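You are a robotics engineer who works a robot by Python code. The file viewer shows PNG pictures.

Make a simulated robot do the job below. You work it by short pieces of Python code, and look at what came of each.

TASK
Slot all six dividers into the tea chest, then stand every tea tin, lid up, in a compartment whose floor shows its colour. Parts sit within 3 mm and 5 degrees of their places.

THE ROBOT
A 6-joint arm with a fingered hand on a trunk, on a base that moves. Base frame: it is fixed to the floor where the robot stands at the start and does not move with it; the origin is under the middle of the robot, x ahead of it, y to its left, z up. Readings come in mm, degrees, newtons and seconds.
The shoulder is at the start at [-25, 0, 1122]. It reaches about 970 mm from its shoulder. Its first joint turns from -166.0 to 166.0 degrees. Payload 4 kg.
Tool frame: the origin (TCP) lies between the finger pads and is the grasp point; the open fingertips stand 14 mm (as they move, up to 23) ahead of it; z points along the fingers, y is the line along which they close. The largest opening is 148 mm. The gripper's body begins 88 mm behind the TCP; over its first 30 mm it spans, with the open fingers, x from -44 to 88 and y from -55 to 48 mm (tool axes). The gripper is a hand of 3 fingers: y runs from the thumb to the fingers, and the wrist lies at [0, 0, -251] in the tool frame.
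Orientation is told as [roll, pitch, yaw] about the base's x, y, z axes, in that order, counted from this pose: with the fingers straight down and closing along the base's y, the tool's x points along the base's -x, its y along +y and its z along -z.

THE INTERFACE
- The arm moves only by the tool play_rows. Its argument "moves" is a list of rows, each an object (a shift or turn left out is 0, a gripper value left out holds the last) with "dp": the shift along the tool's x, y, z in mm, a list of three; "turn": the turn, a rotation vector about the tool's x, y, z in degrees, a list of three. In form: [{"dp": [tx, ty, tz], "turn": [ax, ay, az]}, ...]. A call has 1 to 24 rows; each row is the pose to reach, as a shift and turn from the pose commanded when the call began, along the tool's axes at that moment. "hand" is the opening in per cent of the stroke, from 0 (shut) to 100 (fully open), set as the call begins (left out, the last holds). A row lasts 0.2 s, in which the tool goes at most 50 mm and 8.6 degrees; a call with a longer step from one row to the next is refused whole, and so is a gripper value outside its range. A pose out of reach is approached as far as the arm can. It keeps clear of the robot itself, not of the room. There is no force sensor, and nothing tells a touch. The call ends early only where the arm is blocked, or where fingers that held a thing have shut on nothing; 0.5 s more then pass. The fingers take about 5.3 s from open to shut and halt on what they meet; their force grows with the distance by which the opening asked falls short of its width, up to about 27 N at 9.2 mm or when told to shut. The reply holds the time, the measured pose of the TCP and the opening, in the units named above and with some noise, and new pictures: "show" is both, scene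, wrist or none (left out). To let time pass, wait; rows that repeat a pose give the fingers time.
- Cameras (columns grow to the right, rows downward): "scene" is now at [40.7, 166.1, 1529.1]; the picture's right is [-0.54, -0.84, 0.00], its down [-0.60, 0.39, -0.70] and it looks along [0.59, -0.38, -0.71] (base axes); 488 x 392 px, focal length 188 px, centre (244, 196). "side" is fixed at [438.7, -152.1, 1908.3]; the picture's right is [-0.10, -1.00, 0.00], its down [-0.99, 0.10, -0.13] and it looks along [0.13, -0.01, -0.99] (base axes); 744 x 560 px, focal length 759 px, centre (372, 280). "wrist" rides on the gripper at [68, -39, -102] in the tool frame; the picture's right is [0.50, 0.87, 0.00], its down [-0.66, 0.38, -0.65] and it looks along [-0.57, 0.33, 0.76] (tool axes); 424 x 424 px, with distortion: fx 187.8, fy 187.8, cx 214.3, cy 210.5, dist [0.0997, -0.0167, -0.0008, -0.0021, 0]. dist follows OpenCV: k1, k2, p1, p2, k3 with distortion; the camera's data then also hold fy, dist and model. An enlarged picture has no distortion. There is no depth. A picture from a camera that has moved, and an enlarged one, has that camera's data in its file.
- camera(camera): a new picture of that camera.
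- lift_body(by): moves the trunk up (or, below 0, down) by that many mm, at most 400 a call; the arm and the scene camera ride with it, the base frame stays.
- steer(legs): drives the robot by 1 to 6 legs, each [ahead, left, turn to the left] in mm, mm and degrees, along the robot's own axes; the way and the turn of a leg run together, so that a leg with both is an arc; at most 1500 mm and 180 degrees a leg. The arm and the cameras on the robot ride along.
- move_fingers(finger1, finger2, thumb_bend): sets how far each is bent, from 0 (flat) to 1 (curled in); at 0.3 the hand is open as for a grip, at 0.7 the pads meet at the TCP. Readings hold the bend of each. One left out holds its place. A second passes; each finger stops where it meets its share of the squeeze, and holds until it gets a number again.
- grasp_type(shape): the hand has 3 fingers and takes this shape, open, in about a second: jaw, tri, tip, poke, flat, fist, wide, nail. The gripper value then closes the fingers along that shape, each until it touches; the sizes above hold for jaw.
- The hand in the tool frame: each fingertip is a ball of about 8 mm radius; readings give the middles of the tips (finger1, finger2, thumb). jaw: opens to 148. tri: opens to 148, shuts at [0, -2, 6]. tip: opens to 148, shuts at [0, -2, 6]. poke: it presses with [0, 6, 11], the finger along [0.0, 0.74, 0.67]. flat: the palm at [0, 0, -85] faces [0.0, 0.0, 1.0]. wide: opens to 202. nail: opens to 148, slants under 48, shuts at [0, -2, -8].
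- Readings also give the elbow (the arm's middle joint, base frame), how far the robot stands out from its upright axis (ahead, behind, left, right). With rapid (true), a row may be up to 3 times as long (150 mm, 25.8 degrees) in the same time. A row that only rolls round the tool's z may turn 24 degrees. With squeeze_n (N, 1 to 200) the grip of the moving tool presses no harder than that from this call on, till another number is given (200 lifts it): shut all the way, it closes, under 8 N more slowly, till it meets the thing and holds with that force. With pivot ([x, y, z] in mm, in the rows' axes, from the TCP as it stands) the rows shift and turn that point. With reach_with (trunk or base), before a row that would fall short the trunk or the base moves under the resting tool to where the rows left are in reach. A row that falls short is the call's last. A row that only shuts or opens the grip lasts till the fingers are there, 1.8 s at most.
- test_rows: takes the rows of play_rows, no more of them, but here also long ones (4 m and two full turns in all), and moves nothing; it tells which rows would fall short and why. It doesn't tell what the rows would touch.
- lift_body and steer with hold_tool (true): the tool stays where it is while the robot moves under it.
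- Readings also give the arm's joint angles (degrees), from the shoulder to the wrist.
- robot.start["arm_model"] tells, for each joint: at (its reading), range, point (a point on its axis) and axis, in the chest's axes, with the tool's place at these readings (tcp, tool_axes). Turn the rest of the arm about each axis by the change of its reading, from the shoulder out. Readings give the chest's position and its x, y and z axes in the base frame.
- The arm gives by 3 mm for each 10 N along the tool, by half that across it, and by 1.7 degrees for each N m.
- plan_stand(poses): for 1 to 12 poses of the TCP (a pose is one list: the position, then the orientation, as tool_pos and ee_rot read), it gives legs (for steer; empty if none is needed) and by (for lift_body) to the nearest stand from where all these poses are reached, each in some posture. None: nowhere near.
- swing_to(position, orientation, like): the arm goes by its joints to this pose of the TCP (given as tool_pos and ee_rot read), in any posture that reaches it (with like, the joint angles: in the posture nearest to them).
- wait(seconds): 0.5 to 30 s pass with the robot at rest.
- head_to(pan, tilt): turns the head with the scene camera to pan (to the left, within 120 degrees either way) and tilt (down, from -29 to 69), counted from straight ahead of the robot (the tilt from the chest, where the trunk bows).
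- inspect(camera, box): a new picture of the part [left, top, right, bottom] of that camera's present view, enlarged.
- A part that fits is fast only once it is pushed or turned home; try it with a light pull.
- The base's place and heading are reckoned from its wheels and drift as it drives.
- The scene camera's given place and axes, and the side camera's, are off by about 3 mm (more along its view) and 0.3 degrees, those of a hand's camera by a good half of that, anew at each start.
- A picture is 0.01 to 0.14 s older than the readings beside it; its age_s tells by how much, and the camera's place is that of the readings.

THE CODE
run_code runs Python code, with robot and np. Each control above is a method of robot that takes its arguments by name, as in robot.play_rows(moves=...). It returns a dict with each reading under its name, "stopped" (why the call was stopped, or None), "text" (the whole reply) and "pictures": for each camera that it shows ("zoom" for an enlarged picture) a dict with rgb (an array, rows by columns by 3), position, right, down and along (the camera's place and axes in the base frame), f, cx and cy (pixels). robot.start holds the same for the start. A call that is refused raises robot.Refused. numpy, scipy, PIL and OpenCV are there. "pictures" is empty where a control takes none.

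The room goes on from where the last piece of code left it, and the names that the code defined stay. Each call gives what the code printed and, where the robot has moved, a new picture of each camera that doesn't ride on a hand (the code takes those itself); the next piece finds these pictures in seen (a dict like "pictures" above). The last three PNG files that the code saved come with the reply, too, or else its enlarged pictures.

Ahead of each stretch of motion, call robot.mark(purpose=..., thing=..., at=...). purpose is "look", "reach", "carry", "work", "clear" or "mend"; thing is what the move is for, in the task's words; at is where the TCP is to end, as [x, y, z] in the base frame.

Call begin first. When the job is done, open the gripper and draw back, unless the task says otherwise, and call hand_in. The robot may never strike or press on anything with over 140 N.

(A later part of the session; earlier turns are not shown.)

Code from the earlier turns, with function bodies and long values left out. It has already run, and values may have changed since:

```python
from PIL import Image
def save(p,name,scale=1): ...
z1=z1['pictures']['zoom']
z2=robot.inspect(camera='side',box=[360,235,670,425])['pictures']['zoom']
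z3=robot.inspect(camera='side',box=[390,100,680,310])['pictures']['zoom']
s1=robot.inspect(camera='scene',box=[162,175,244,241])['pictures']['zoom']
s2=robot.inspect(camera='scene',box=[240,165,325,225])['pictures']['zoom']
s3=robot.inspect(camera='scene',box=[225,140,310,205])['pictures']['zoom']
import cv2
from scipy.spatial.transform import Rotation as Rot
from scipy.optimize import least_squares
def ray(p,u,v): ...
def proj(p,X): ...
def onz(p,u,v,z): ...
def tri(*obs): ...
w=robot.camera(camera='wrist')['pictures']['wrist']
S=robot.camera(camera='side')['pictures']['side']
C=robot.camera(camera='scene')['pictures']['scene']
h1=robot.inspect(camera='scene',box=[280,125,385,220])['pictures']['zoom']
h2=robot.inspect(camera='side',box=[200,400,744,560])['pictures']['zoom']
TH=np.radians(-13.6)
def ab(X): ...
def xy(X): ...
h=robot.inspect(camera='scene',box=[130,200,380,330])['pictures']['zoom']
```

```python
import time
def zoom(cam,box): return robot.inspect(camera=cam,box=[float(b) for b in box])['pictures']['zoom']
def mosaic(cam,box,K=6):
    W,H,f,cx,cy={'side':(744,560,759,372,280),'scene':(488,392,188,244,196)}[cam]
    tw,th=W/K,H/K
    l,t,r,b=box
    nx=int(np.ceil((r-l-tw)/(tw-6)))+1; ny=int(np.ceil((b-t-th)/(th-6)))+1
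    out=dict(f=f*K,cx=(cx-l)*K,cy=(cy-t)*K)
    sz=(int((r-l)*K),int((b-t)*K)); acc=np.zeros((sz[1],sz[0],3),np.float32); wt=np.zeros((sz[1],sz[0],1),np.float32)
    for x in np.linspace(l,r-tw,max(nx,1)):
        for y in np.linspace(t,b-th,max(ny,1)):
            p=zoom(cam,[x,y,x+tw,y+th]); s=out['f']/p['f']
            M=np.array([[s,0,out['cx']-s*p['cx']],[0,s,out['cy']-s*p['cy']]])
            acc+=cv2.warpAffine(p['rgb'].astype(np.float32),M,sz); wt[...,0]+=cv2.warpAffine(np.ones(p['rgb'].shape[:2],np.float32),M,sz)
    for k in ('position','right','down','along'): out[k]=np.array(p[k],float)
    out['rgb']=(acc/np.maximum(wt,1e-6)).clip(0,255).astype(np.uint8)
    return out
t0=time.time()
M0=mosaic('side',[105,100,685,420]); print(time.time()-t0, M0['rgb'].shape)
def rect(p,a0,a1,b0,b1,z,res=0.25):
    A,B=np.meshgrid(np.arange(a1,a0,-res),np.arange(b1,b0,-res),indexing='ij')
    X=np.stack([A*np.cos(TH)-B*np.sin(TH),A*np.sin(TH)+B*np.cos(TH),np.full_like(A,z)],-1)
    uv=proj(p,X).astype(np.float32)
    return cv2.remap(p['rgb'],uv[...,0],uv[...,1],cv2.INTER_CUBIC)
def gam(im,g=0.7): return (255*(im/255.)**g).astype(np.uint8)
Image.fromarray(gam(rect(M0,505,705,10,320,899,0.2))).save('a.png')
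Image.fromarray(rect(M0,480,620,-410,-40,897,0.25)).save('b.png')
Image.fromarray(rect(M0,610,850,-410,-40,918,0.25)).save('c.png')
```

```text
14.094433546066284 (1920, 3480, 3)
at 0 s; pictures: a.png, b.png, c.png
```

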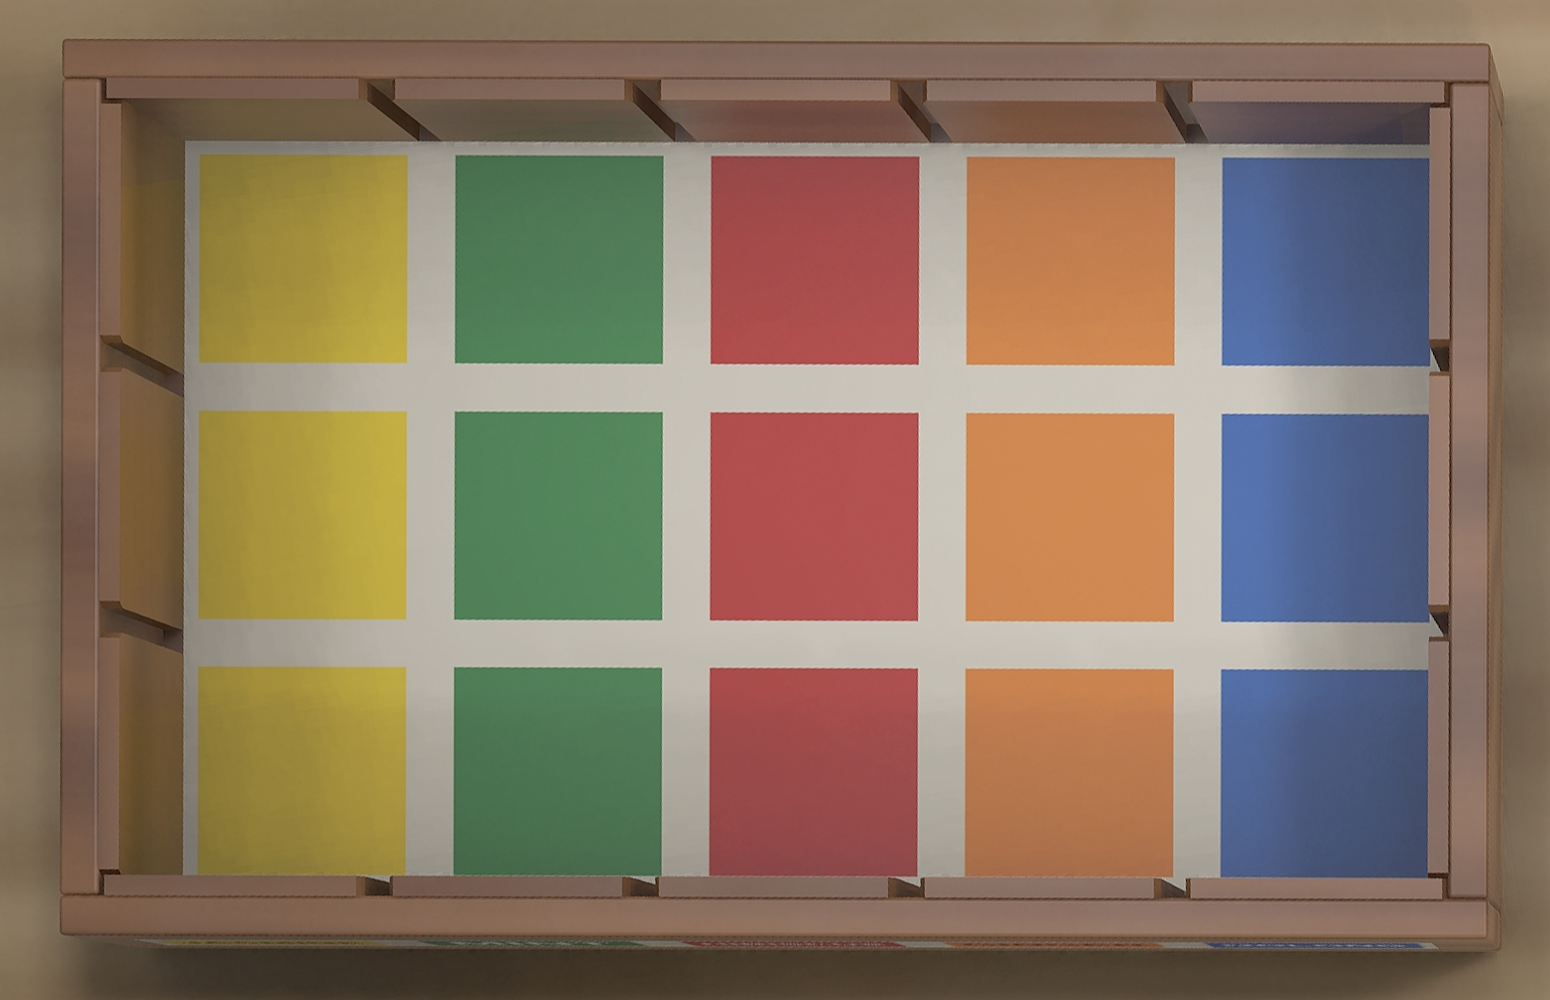

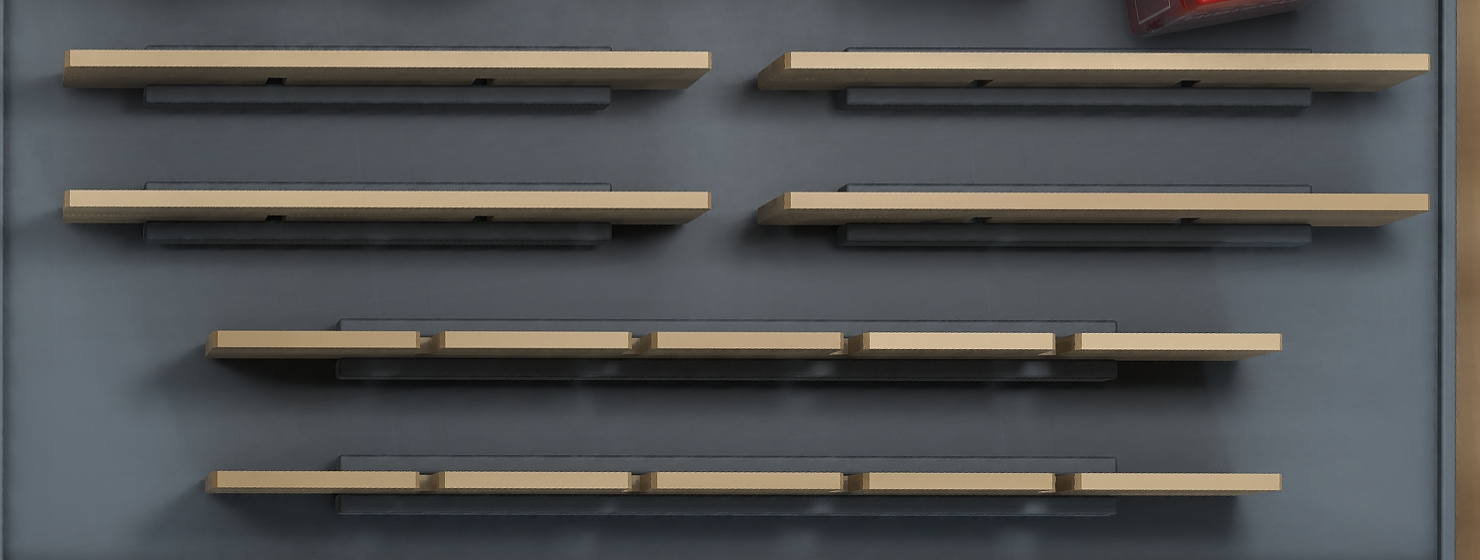

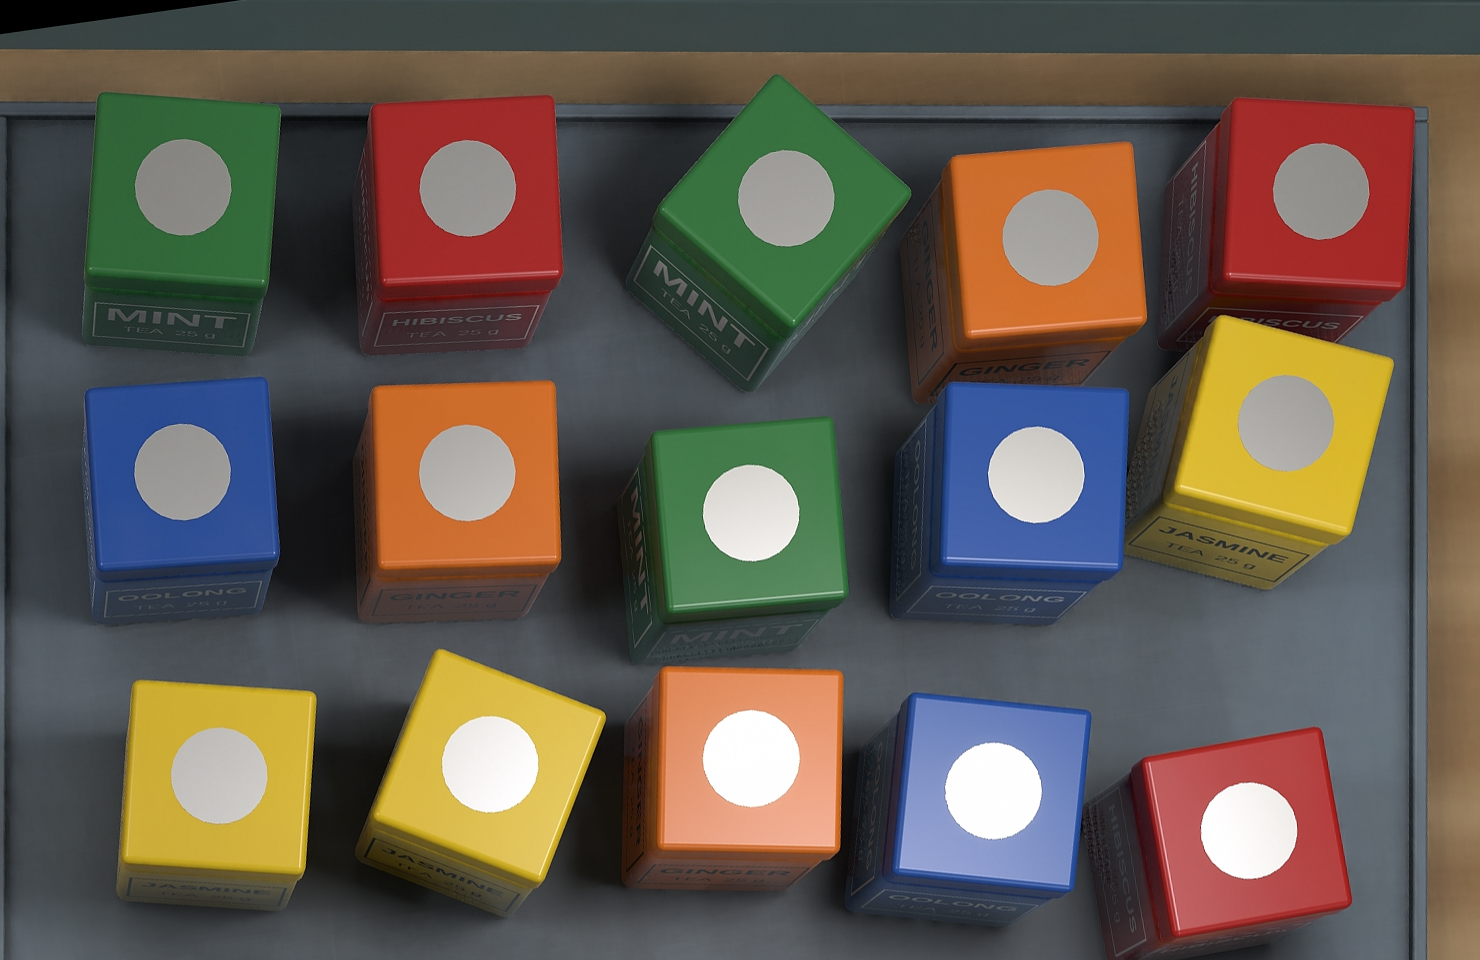

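```python
AM=robot.start['arm_model']
def fk(q,cp,cA):
    R=np.eye(3);t=np.zeros(3);pts=[]
    for i in range(7):
        p=np.array(AM['point'][i]);pts.append(R@p+t)
        ax=np.array(AM['axis'][i])
        if not ax.any(): continue
        Ri=Rot.from_rotvec(ax/np.linalg.norm(ax)*np.radians(q[i]-AM['at'][i])).as_matrix()
        t=t+R@(p-Ri@p);R=R@Ri
    A=np.array(cA).T
    return A@(R@np.array(AM['tcp'])+t)+cp, A@R@np.array(AM['tool_axes']).T, np.array(pts)@A.T+cp
R0=np.diag([-1.,1,-1])
def Rrpy(r): return Rot.from_euler('xyz',r,degrees=True).as_matrix()@R0
def ik(P,R,cp,cA,q0):
    idx=[0,1,3,4,5,6]
    def f(x):
        q=np.zeros(7);q[idx]=x;p,r,_=fk(q,cp,cA)
        return np.r_[p-P,300*Rot.from_matrix(r@R.T).as_rotvec()]
    s=least_squares(f,np.array(q0)[idx]);q=np.zeros(7);q[idx]=s.x
    return q,np.linalg.norm(s.fun)
st=robot.start
print(fk(st['joint angles'],np.array(st['chest position']),st['chest axes'])[:2])
for base in ([180,-120],[200,-110]):
    B=xy(base); cp=np.array(st['chest position'])+[B[0],B[1],0]; print('base',base,B)
    for name,P,psi in [('fartin',[802,-370,925],-90),('fartin up',[825,-370,1000],-90),('fartin',[802,-393,925],-180),('tinL',[826,-86,1000],-90),('farleft',[684,271,930],-90),('farleft up',[684,271,1000],-90),('div',[500,-226,900],-90),('divR',[570,-318,900],-90),('chest',[607,165,900],-90),('chest',[607,165,900],0),('chest',[607,165,900],-180),('tinR',[642,-352,925],10)]:
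        q,e=ik(xy(P),Rrpy([0,0,psi-13.6]),cp,st['chest axes'],[20,30,0,90,0,50,0]); pts=fk(q,cp,st['chest axes'])[2]
        print(name,q.round(0),round(e,1),'elbow',ab(pts[3]).round(),'wrist',ab(pts[5]).round())
Image.fromarray(gam(rect(M0,560,650,20,60,899,0.08),0.6)).save('a.png')
MS=mosaic('scene',[160,140,330,240])
save(dict(rgb=MS['rgb'][250:450,520:950]),'b.png',3.5)
```

```text
(array([ 292.76, -303.54, 1095.45]), array([[-1., -0.,  0.],
       [-0.,  1., -0.],
       [-0., -0., -1.]]))
base [180, -120] [ 146.74 -158.96]
fartin [ 35.  57.   0.  45.   5.  71. -22.] 0.0 elbow [ 487. -243. 1252.] wrist [ 802. -370. 1176.]
fartin up [ 35.  68.   0.  12.   4.  94. -20.] 1.0 elbow [ 502. -253. 1189.] wrist [ 824. -370. 1251.]
fartin [37. 60.  0. 40.  5. 74. 66.] 0.0 elbow [ 488. -256. 1237.] wrist [ 802. -393. 1176.]
tinL [11. 48.  0. 50.  1. 75.  3.] 0.0 elbow [ 483. -104. 1304.] wrist [ 826.  -86. 1251.]
farleft [-24.  50.   0.  59.  -3.  65.  39.] 0.0 elbow [ 426.   68. 1295.] wrist [ 684.  271. 1181.]
farleft up [-24.  46.   0.  55.  -3.  73.  38.] 0.0 elbow [ 416.   61. 1318.] wrist [ 684.  271. 1251.]
div [ 30.  17.   0. 132.   9.  25. -25.] 0.0 elbow [ 336. -156. 1450.] wrist [ 500. -226. 1151.]
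divR [ 39.  27.   0. 114.   9.  34. -32.] 0.0 elbow [ 377. -202. 1416.] wrist [ 570. -318. 1151.]
chest [-19.  34.   0.  96.  -4.  43.  36.] 0.0 elbow [ 392.   14. 1378.] wrist [ 607.  165. 1151.]
chest [-19.  34.   0.  96.  -4.  43. -54.] 0.0 elbow [ 392.   14. 1378.] wrist [ 607.  165. 1151.]
chest [-19.  34.   0.  96.  -4.  43. 126.] 0.0 elbow [ 392.   14. 1378.] wrist [ 607.  165. 1151.]
tinR [  39.   33.    0.   96.    7.   46. -130.] 0.0 elbow [ 402. -218. 1389.] wrist [ 642. -352. 1176.]
base [200, -110] [ 168.53 -153.94]
fartin [ 36.  54.   0.  53.   5.  67. -24.] 0.0 elbow [ 497. -236. 1274.] wrist [ 802. -370. 1176.]
fartin up [ 36.  57.   0.  34.   5.  83. -23.] 0.0 elbow [ 503. -238. 1257.] wrist [ 825. -370. 1251.]
fartin [38. 56.  0. 48.  5. 69. 64.] 0.0 elbow [ 498. -248. 1261.] wrist [ 802. -393. 1176.]
tinL [11. 43.  0. 59.  2. 71.  2.] 0.0 elbow [ 488.  -98. 1329.] wrist [ 826.  -86. 1251.]
farleft [-24.  46.   0.  67.  -4.  60.  39.] 0.0 elbow [ 435.   71. 1318.] wrist [ 684.  271. 1181.]
farleft up [-24.  41.   0.  63.  -3.  68.  39.] 0.0 elbow [ 422.   61. 1342.] wrist [ 684.  271. 1251.]
div [ 33.  15.   0. 135.  11.  23. -29.] 0.0 elbow [ 348. -150. 1454.] wrist [ 500. -226. 1151.]
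divR [ 41.  25.   0. 116.   9.  33. -35.] 0.0 elbow [ 388. -196. 1421.] wrist [ 570. -318. 1151.]
chest [-20.  31.   0. 101.  -4.  40.  36.] 0.0 elbow [ 402.   18. 1390.] wrist [ 607.  165. 1151.]
chest [-20.  31.   0. 101.  -4.  40. -54.] 0.0 elbow [ 402.   18. 1390.] wrist [ 607.  165. 1151.]
chest [-20.  31.   0. 101.  -4.  40. 126.] 0.0 elbow [ 402.   18. 1390.] wrist [ 607.  165. 1151.]
tinR [  41.   31.    0.   99.    7.   44. -133.] 0.0 elbow [ 413. -212. 1396.] wrist [ 642. -352. 1176.]
at 0 s; pictures: a.png, b.png
```

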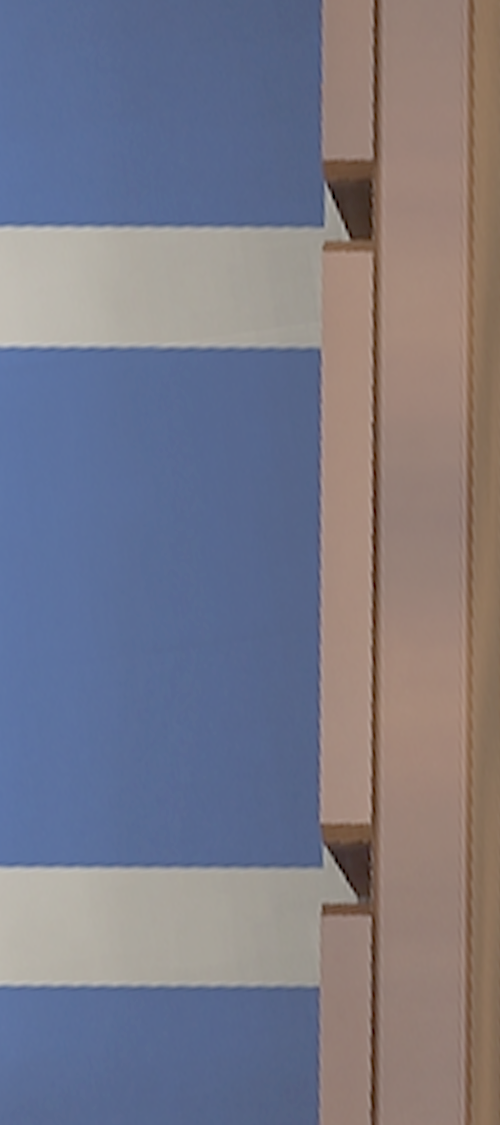

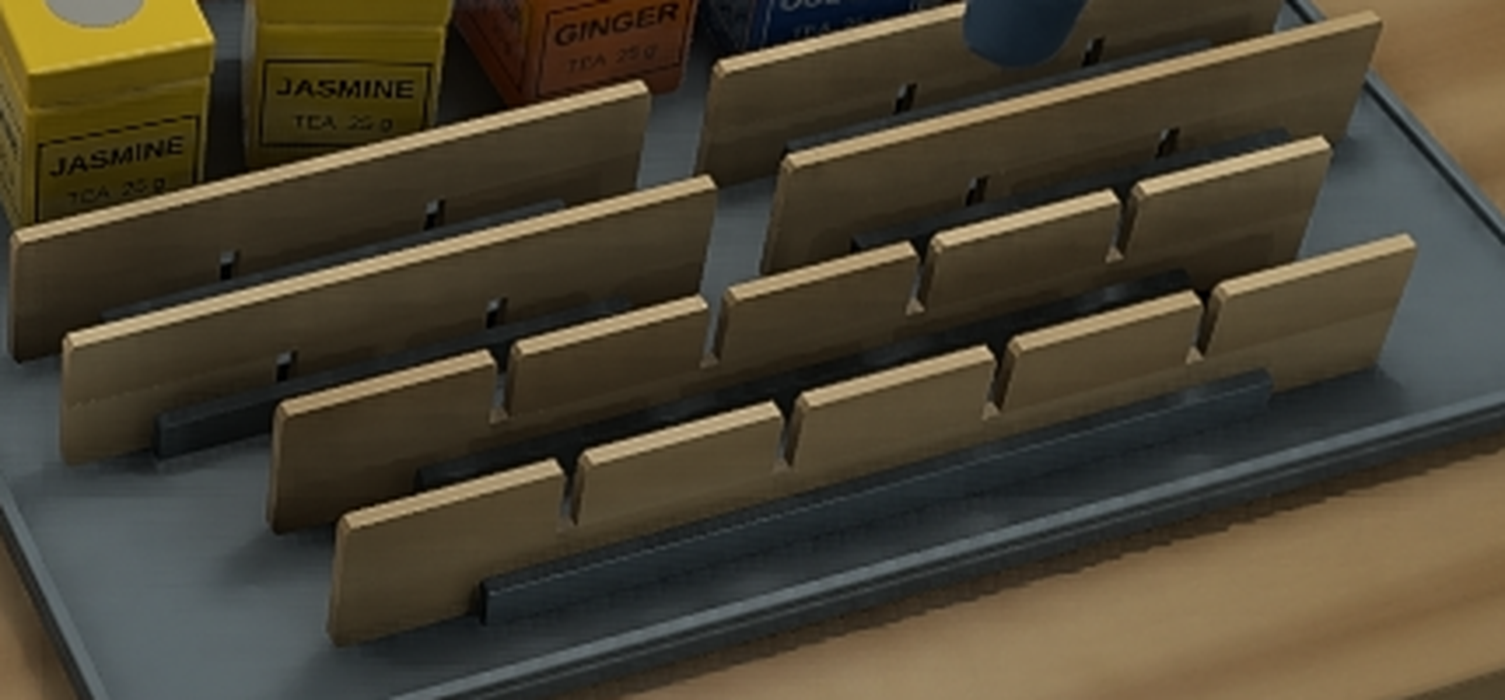

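```python
k1=zoom('side',[250,467,410,560]); save(k1,'a.png',1.5)
k2=zoom('wrist',[240,0,424,184]); save(k2,'b.png',2)
k3=zoom('scene',[200,230,400,392])
# knee side discs in the scene picture, and the wrist picture
for z in (400,450,500,550):
    print(z,'scene R',ab(onz(k3,418/2,435/2,z)),ab(onz(k3,358/2,478/2,z)),'wrist R',ab(onz(k2,226/2,175/2,z)),ab(onz(k2,305/2,250/2,z)),'side',ab(onz(S,381,547,z)),ab(onz(S,337,548,z)))
print('bench foot',ab(onz(k3,604/2,178/2,0)))
for ps in ([[740,-272,925,0,0,-104],[640,-450,925,0,0,-104],[705,110,925,0,0,-104]],[[760,-272,925,0,0,-104],[697,-479,925,0,0,-104]],[[800,-272,925,0,0,-104]],[[830,-200,925,0,0,-104]],[[850,-100,925,0,0,-104]]):
    r=robot.plan_stand(poses=ps); print(ps,r['legs'],r['by'])
```

```text
400 scene R [ 144.44 -104.15  400.  ] [131.13 -28.03 400.  ] wrist R [ 151.9  -110.98  400.  ] [136.81 -38.79 400.  ] side [ 149.3  -106.57  400.  ] [135.62 -23.37 400.  ]
450 scene R [138.07 -91.96 450.  ] [125.34 -19.21 450.  ] wrist R [ 161.16 -121.62  450.  ] [147.02 -53.96 450.  ] side [ 159.67 -104.52  450.  ] [146.44 -24.08 450.  ]
500 scene R [131.69 -79.78 500.  ] [119.56 -10.4  500.  ] wrist R [ 170.42 -132.26  500.  ] [157.23 -69.14 500.  ] side [ 170.05 -102.47  500.  ] [157.27 -24.78 500.  ]
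550 scene R [125.32 -67.59 550.  ] [113.77  -1.58 550.  ] wrist R [ 179.69 -142.9   550.  ] [167.44 -84.31 550.  ] side [ 180.42 -100.42  550.  ] [168.09 -25.49 550.  ]
bench foot [ 426.69 -683.53    0.  ]
[[740, -272, 925, 0, 0, -104], [640, -450, 925, 0, 0, -104], [705, 110, 925, 0, 0, -104]] [[150.0, 0.0, 0.0]] 0.0
[[760, -272, 925, 0, 0, -104], [697, -479, 925, 0, 0, -104]] [[75.0, -225.0, 0.0], [0.0, 0.0, 90.0]] 0.0
[[800, -272, 925, 0, 0, -104]] None None
[[830, -200, 925, 0, 0, -104]] None None
[[850, -100, 925, 0, 0, -104]] None None
at 0 s; pictures: scene, side, a.png, b.png
```

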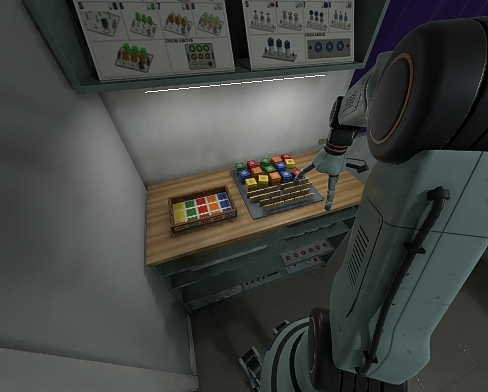

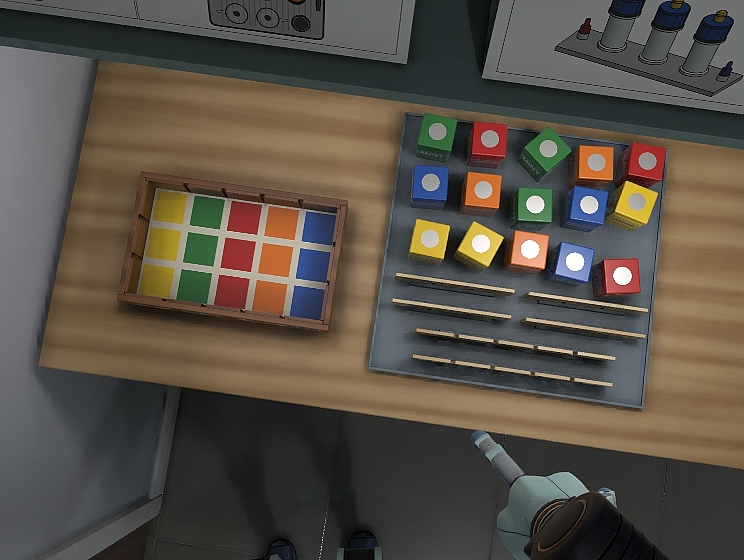

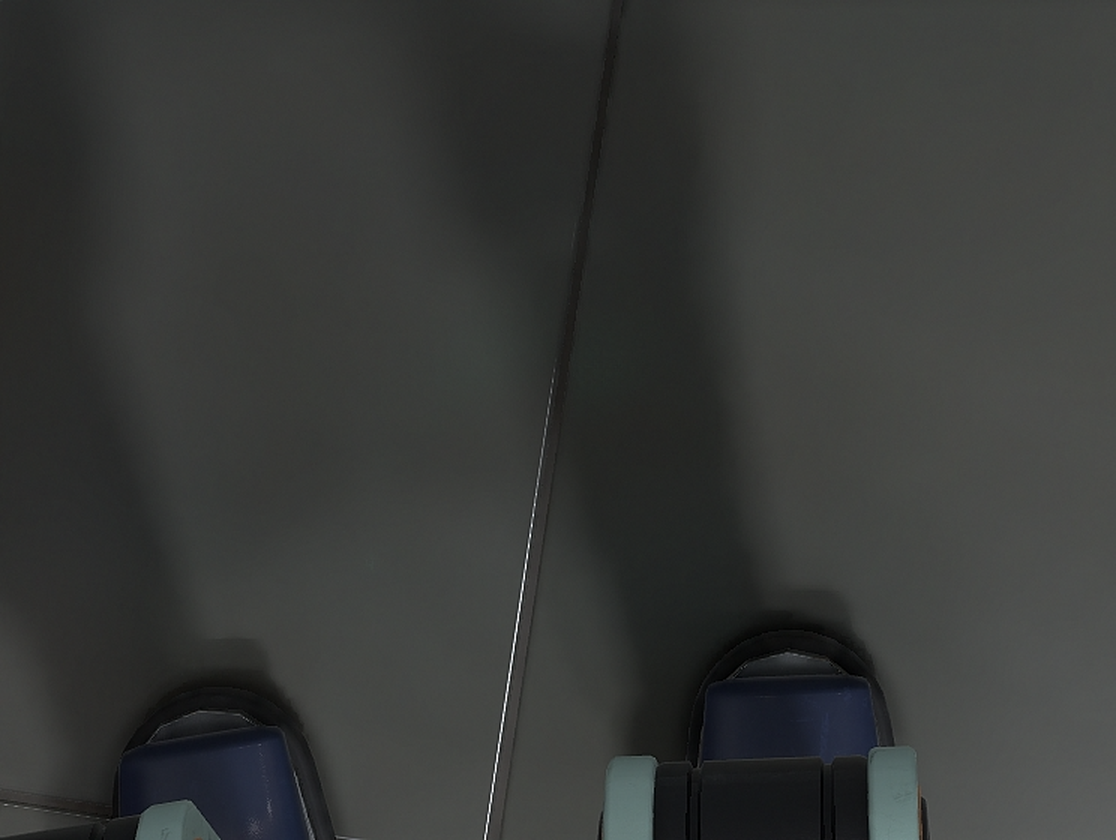

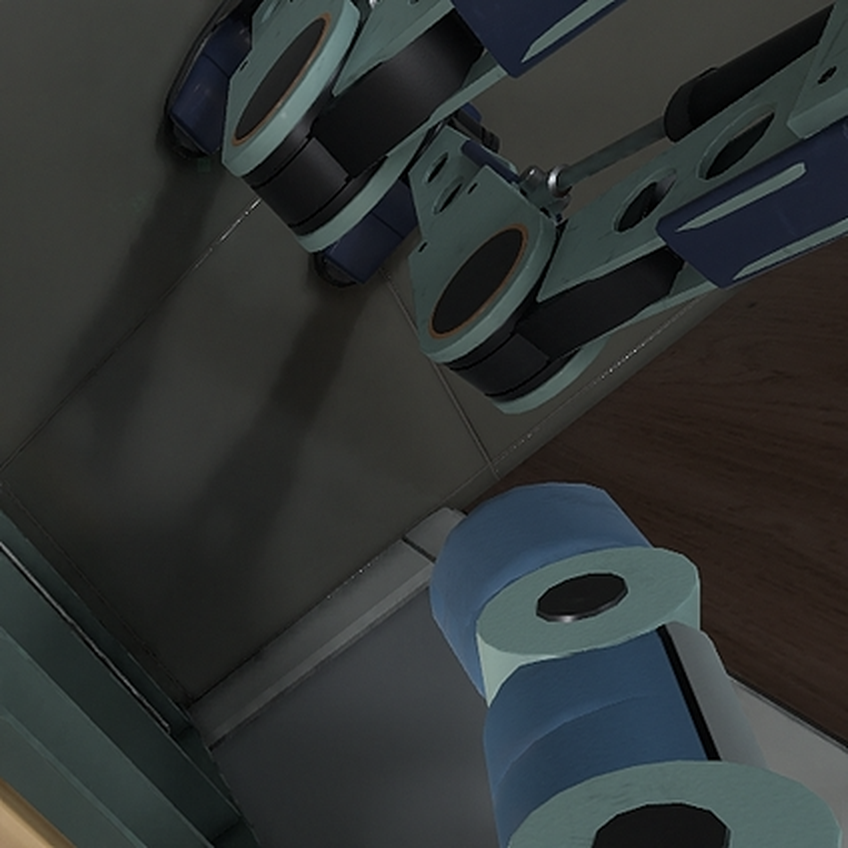

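```python
robot.mark(purpose='reach',thing='dividers and tea chest',at=[455,-477,1096])
r=robot.steer(legs=[[162,-176,0]]); print(r['text'])
```

```text
t: 6.4
tool_pos: [423.3, -440.2, 1094.1]
ee_rot: [0.1, 0.0, 0.0]
opening: 147.4
shape: jaw
bend: [0.3, 0.3, 0.3]
fingertips: [[71.0, 40.5, 5.7], [-71.2, 41.6, 5.9], [0.2, -81.7, 5.6]]
joint angles: [46.7, 7.1, 0.0, 106.1, 6.4, 61.5, -139.5]
elbow: [214.5, -198.0, 1475.0]
trunk travel left (down, up): [-272.0, 45.0]
robot x, y, heading: [130.2, -136.1, 0.1]
stands out: [377.0, 280.0, 361.0, 394.0]
chest position: [74.7, -136.6, 1126.1]
chest axes: [[0.9908, -0.0007, -0.1355], [0.0007, 1.0, 0.0], [0.1355, -0.0001, 0.9908]]
head pan, tilt: [-32.8, 45.3]
stopped in leg 1: the robot was blocked (the scanner: something stands in the base's way); the commanded pose is now the measured one
at 6 s; pictures: scene, side
```

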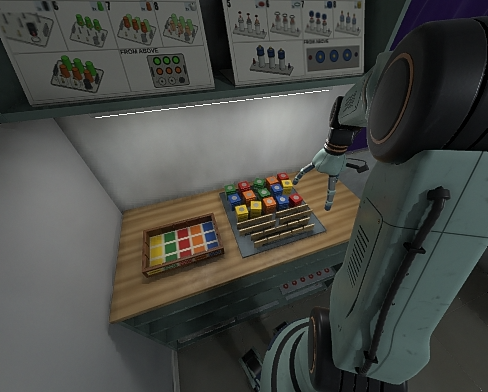

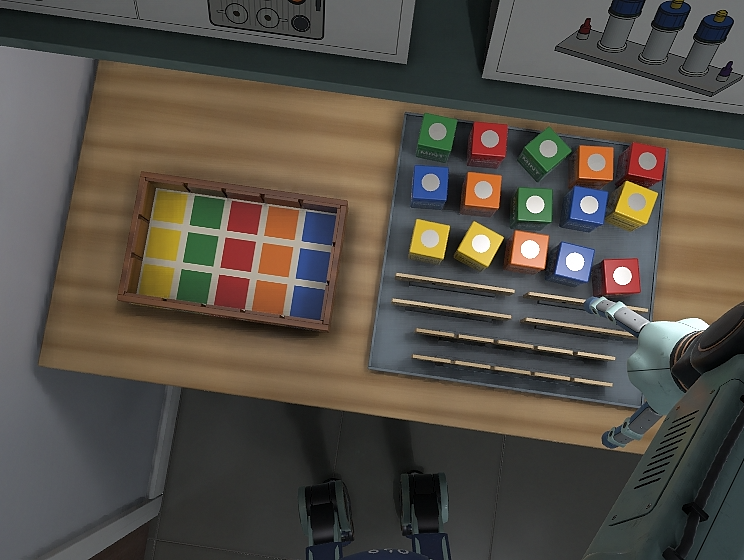

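```python
last=r
Pc=np.array(r['tool_pos']);Rc=Rrpy(r['ee_rot'])
def row(P,R): return {'dp':[float(x) for x in Rc.T@(np.array(P)-Pc)],'turn':[float(x) for x in np.degrees(Rot.from_matrix(Rc.T@R).as_rotvec())]}
for name,P,psi in [('fartin',[802,-370,925],-90),('fartin',[802,-347,925],0),('fartin up',[802,-347,995],0),('tinL',[826,-86,995],-90),('farleft up',[684,271,995],-90)]:
    t=robot.test_rows(moves=[row(xy(P),Rrpy([0,0,psi-13.6]))]); print(name,t['text'])
for i in range(4):
    c=robot.camera(camera='wrist'); w=c['pictures']['wrist']; print(list(c.keys()),w['position'],list(w['right']),list(w['along']))
MS1=mosaic('scene',[130,150,350,290])
save(MS1,'a.png')
```

```text
fartin every row is in reach
fingertips at the last pose, as now bent (base frame): [[749.0, -490.0, 920.0], [716.0, -628.0, 920.0], [613.0, -530.0, 920.0]]
fartin every row is in reach
fingertips at the last pose, as now bent (base frame): [[639.0, -470.0, 920.0], [777.0, -503.0, 920.0], [679.0, -606.0, 920.0]]
fartin up every row is in reach
fingertips at the last pose, as now bent (base frame): [[639.0, -470.0, 990.0], [777.0, -503.0, 990.0], [679.0, -606.0, 990.0]]
tinL every row is in reach
fingertips at the last pose, as now bent (base frame): [[840.0, -219.0, 990.0], [806.0, -357.0, 990.0], [703.0, -259.0, 990.0]]
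farleft up every row is in reach
fingertips at the last pose, as now bent (base frame): [[786.0, 161.0, 989.0], [752.0, 23.0, 989.0], [649.0, 121.0, 989.0]]
['stopped', 'text', 'taken', 'pictures'] [ 355.2 -480.8 1197.4] [np.float64(-0.4995), np.float64(0.8663), np.float64(0.0002)] [np.float64(0.5674), np.float64(0.3274), np.float64(-0.7556)]
['stopped', 'text', 'taken', 'pictures'] [ 355.2 -480.8 1197.4] [np.float64(-0.4995), np.float64(0.8663), np.float64(0.0002)] [np.float64(0.5674), np.float64(0.3274), np.float64(-0.7556)]
['stopped', 'text', 'taken', 'pictures'] [ 355.2 -480.8 1197.4] [np.float64(-0.4995), np.float64(0.8663), np.float64(0.0002)] [np.float64(0.5674), np.float64(0.3274), np.float64(-0.7556)]
['stopped', 'text', 'taken', 'pictures'] [ 355.2 -480.8 1197.4] [np.float64(-0.4995), np.float64(0.8663), np.float64(0.0002)] [np.float64(0.5674), np.float64(0.3274), np.float64(-0.7556)]
at 6 s; pictures: scene, side, a.png
```

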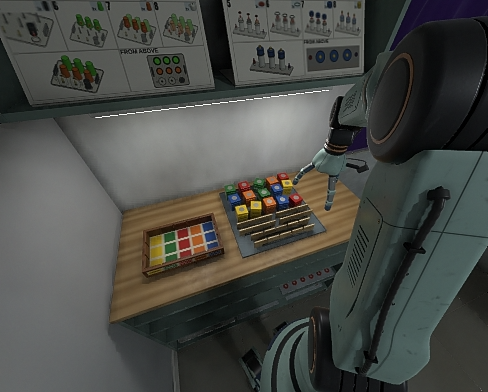

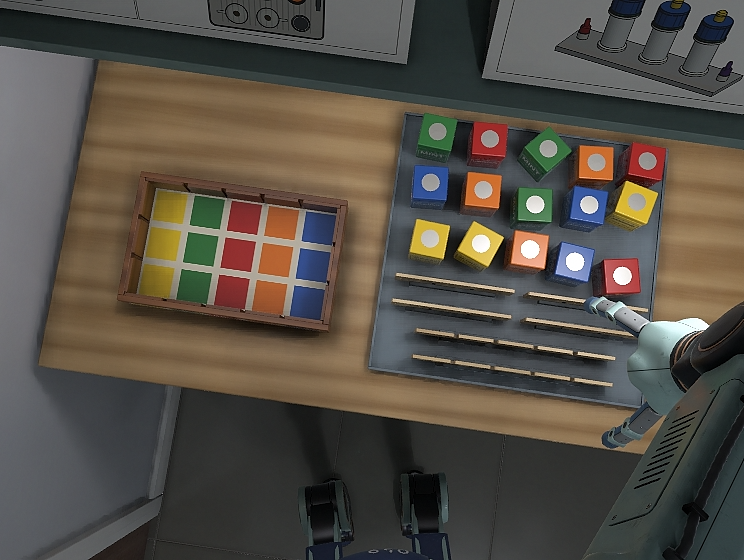

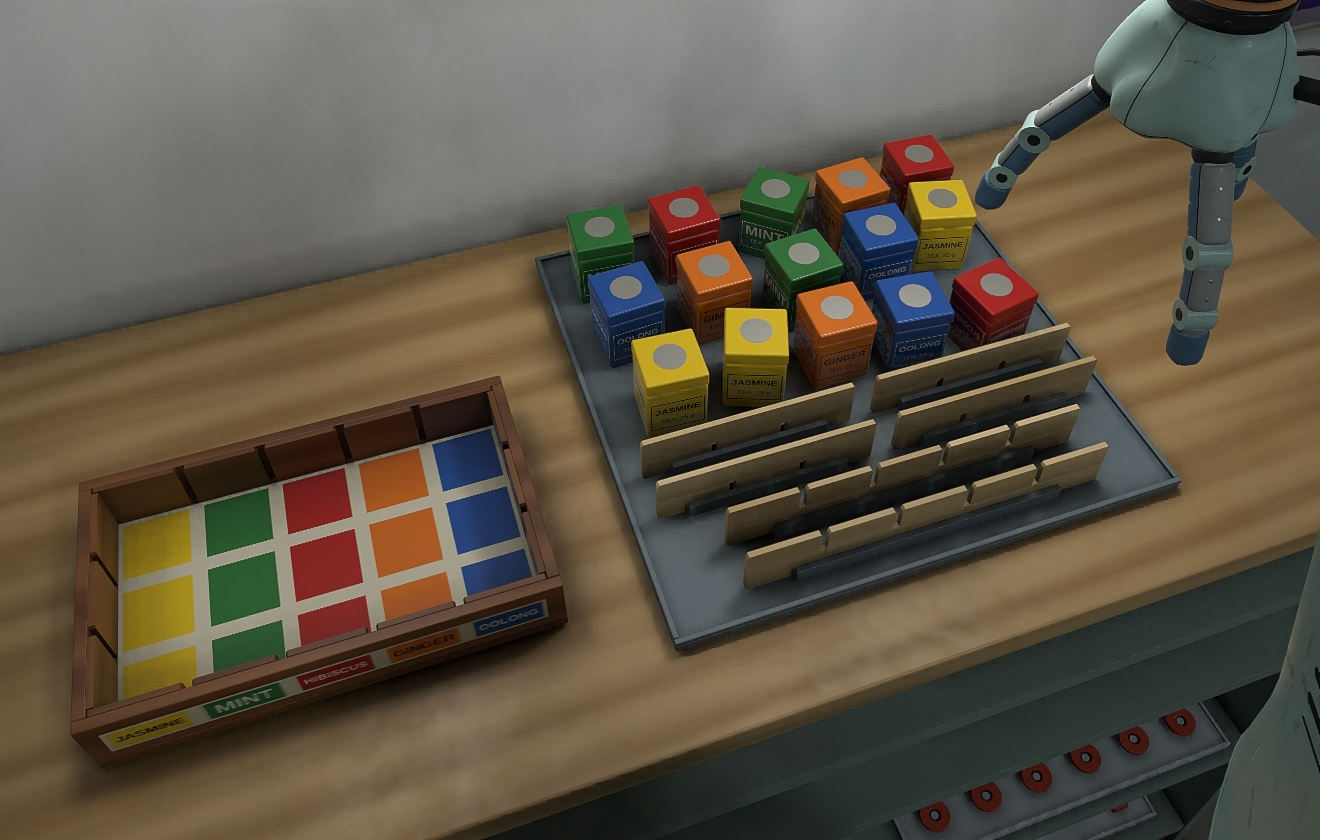

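```python
def toW(p):
    q=dict(p)
    for k in ('position','right','down','along'): q[k]=ab(p[k])
    q['cx']=p['cx']-0.5;q['cy']=p['cy']-0.5
    return q
def wmosaic(box=[0,0,424,330],K=3):
    tw=424/K;l,t,r,b=box
    nx=max(int(np.ceil((r-l-tw)/(tw-14)))+1,1); ny=max(int(np.ceil((b-t-tw)/(tw-14)))+1,1)
    ps=[zoom('wrist',[x,y,x+tw,y+tw]) for x in np.linspace(l,r-tw,nx) for y in np.linspace(t,b-tw,ny)]
    f=187.8*K
    x0=min(-p['cx']/p['f'] for p in ps);x1=max((p['rgb'].shape[1]-p['cx'])/p['f'] for p in ps)
    y0=min(-p['cy']/p['f'] for p in ps);y1=max((p['rgb'].shape[0]-p['cy'])/p['f'] for p in ps)
    out=dict(f=f,cx=-x0*f,cy=-y0*f);sz=(int((x1-x0)*f),int((y1-y0)*f))
    acc=np.zeros((sz[1],sz[0],3),np.float32); wt=np.zeros((sz[1],sz[0],1),np.float32)
    for p in ps:
        s=f/p['f'];M=np.array([[s,0,out['cx']-.5-s*(p['cx']-.5)],[0,s,out['cy']-.5-s*(p['cy']-.5)]])
        acc+=cv2.warpAffine(p['rgb'].astype(np.float32),M,sz); wt[...,0]+=cv2.warpAffine(np.ones(p['rgb'].shape[:2],np.float32),M,sz)
    for k in ('position','right','down','along'): out[k]=np.mean([p[k] for p in ps],0)
    out['spread']=np.ptp([p['position'] for p in ps],axis=0)
    out['rgb']=(acc/np.maximum(wt,1e-6)).clip(0,255).astype(np.uint8)
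    return toW(out)
def rectW(p,a0,a1,b0,b1,z,res=0.25):
    A,B=np.meshgrid(np.arange(a1,a0,-res),np.arange(b1,b0,-res),indexing='ij')
    uv=proj(p,np.stack([A,B,np.full_like(A,z)],-1)).astype(np.float32)
    return cv2.remap(p['rgb'],uv[...,0],uv[...,1],cv2.INTER_CUBIC)
def camR(p): return np.array([p['right'],p['down'],p['along']]).T
def adj(p,x):
    q=dict(p);R=Rot.from_rotvec(np.radians(x[3:6])).as_matrix()@Rot.from_matrix(camR(p)).as_matrix()
    q['position']=p['position']+x[:3];q['right'],q['down'],q['along']=R.T
    return q
def blob(p,c,kind,tol=0.10):
    c=np.array(c,float);h={'disc':18,'sq':27}[kind];A0={'disc':np.pi*144,'sq':43.1**2}[kind]
    for it in range(3):
        im=cv2.GaussianBlur(rectW(p,c[0]-h,c[0]+h,c[1]-h,c[1]+h,c[2]).astype(np.float32),(0,0),1.5)
        ch=im.max(2)-im.min(2);n=im.shape[0]
        sat=ch/(im.max(2)+5)
        lo,hi=np.percentile(sat,12),np.percentile(sat,70)
        if hi-lo<0.15: return None
        col=np.median(im[sat>hi*.85],0);wh=np.median(im[sat<lo+.05],0)
        if kind=='disc':
            d=wh-col;m=((im-col)@d/(d@d)>.5)
        else:
            k1,k0=col.argmax(),col.argmin();mid=(col+wh)/2
            m=im[...,k0]/(im[...,k1]+1)<mid[k0]/(mid[k1]+1)
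        nl,lab,stt,cen=cv2.connectedComponentsWithStats(m.astype(np.uint8))
        if nl<2: return None
        k=lab[n//2,n//2] or 1+stt[1:,4].argmax()
        c[:2]=c[0]+h-cen[k][1]*.25,c[1]+h-cen[k][0]*.25
    if abs(stt[k,4]/16/A0-1)>tol or abs(stt[k,2]/stt[k,3]-1)>tol*1.2: return None
    return c
tin_px=[(183,187),(468,188),(786,198),(1050,237),(1321,191),(182,472),(467,473),(751,513),(1036,475),(1286,423),(219,775),(490,764),(751,758),(993,791),(1249,831)]
tin_col=list('GRGORBOGBYYYOBR')
T0=np.array([[850-v*.25,-40-u*.25,918] for u,v in tin_px])
W1=wmosaic(K=4); save(W1,'a.png')
views=[toW(M0),toW(MS),toW(MS1),W1]
obs=[]
for vi,p in enumerate(views):
    n0=len(obs);dd=[]
    for i,c in enumerate(T0):
        x=blob(p,c,'disc')
        if x is not None: obs.append((vi,'t',i,proj(p,x)));dd.append(x-c)
    n1=len(obs);d2=[]
    for i in (-1,0,1):
        for j in range(-2,3):
            c=np.array([607.3+53.2*i,164.9+53.2*j,860]);x=blob(p,c,'sq',0.025)
            if x is not None: obs.append((vi,'s',(i,j),proj(p,x)));d2.append(x-c)
    print(vi,n1-n0,len(obs)-n1,np.mean(dd,0),np.mean(d2,0) if d2 else None)
def bundle(x):
    cams=[adj(p,x[6*i:6*i+6]) for i,p in enumerate(views)];y=x[6*len(views):]
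    ca,cb,cyaw,pit,zf,zt=y[:6];T=y[6:].reshape(-1,2);res=[]
    for vi,k,i,uv in obs:
        if k=='t': X=[*T[i],zt]
        else:
            c,s=np.cos(np.radians(cyaw)),np.sin(np.radians(cyaw));X=[ca+pit*(c*i[0]-s*i[1]),cb+pit*(s*i[0]+c*i[1]),zf]
        res+=list((proj(cams[vi],X)-uv)/0.3)
    for i in range(len(views)): res+=list(x[6*i:6*i+6]/[3,3,3,.3,.3,.3])
    return np.array(res)
x0=np.r_[np.zeros(6*len(views)),607.3,164.9,0,53.2,860,918,T0[:,:2].ravel()]
sol=least_squares(bundle,x0,loss='soft_l1',f_scale=2)
print(sol.x[:6*len(views)].reshape(-1,6));print(sol.x[6*len(views):][:6]);print(np.std(sol.fun[:2*len(obs)])*.3)
```

```text
0 15 13 [-0.06 -0.07  0.  ] [-0.19  0.07  0.  ]
1 14 10 [0.11 0.28 0.  ] [-0.76 -1.05  0.  ]
2 15 10 [1.14 0.21 0.  ] [ 0.58 -0.86  0.  ]
3 13 4 [ 3.51 -2.75  0.  ] [3.02 0.08 0.  ]
[[ 1.82 -1.1  -1.45 -0.15  0.15 -0.01]
 [-0.49  0.07  1.54 -0.18  0.05 -0.13]
 [-1.32 -0.53  1.38 -0.2   0.07 -0.09]
 [ 0.04  1.61 -1.47 -0.1   0.13  0.16]]
[605.87 160.44  -0.17  52.92 860.76 920.28]
0.16303834281500126
at 6 s; pictures: a.png
```

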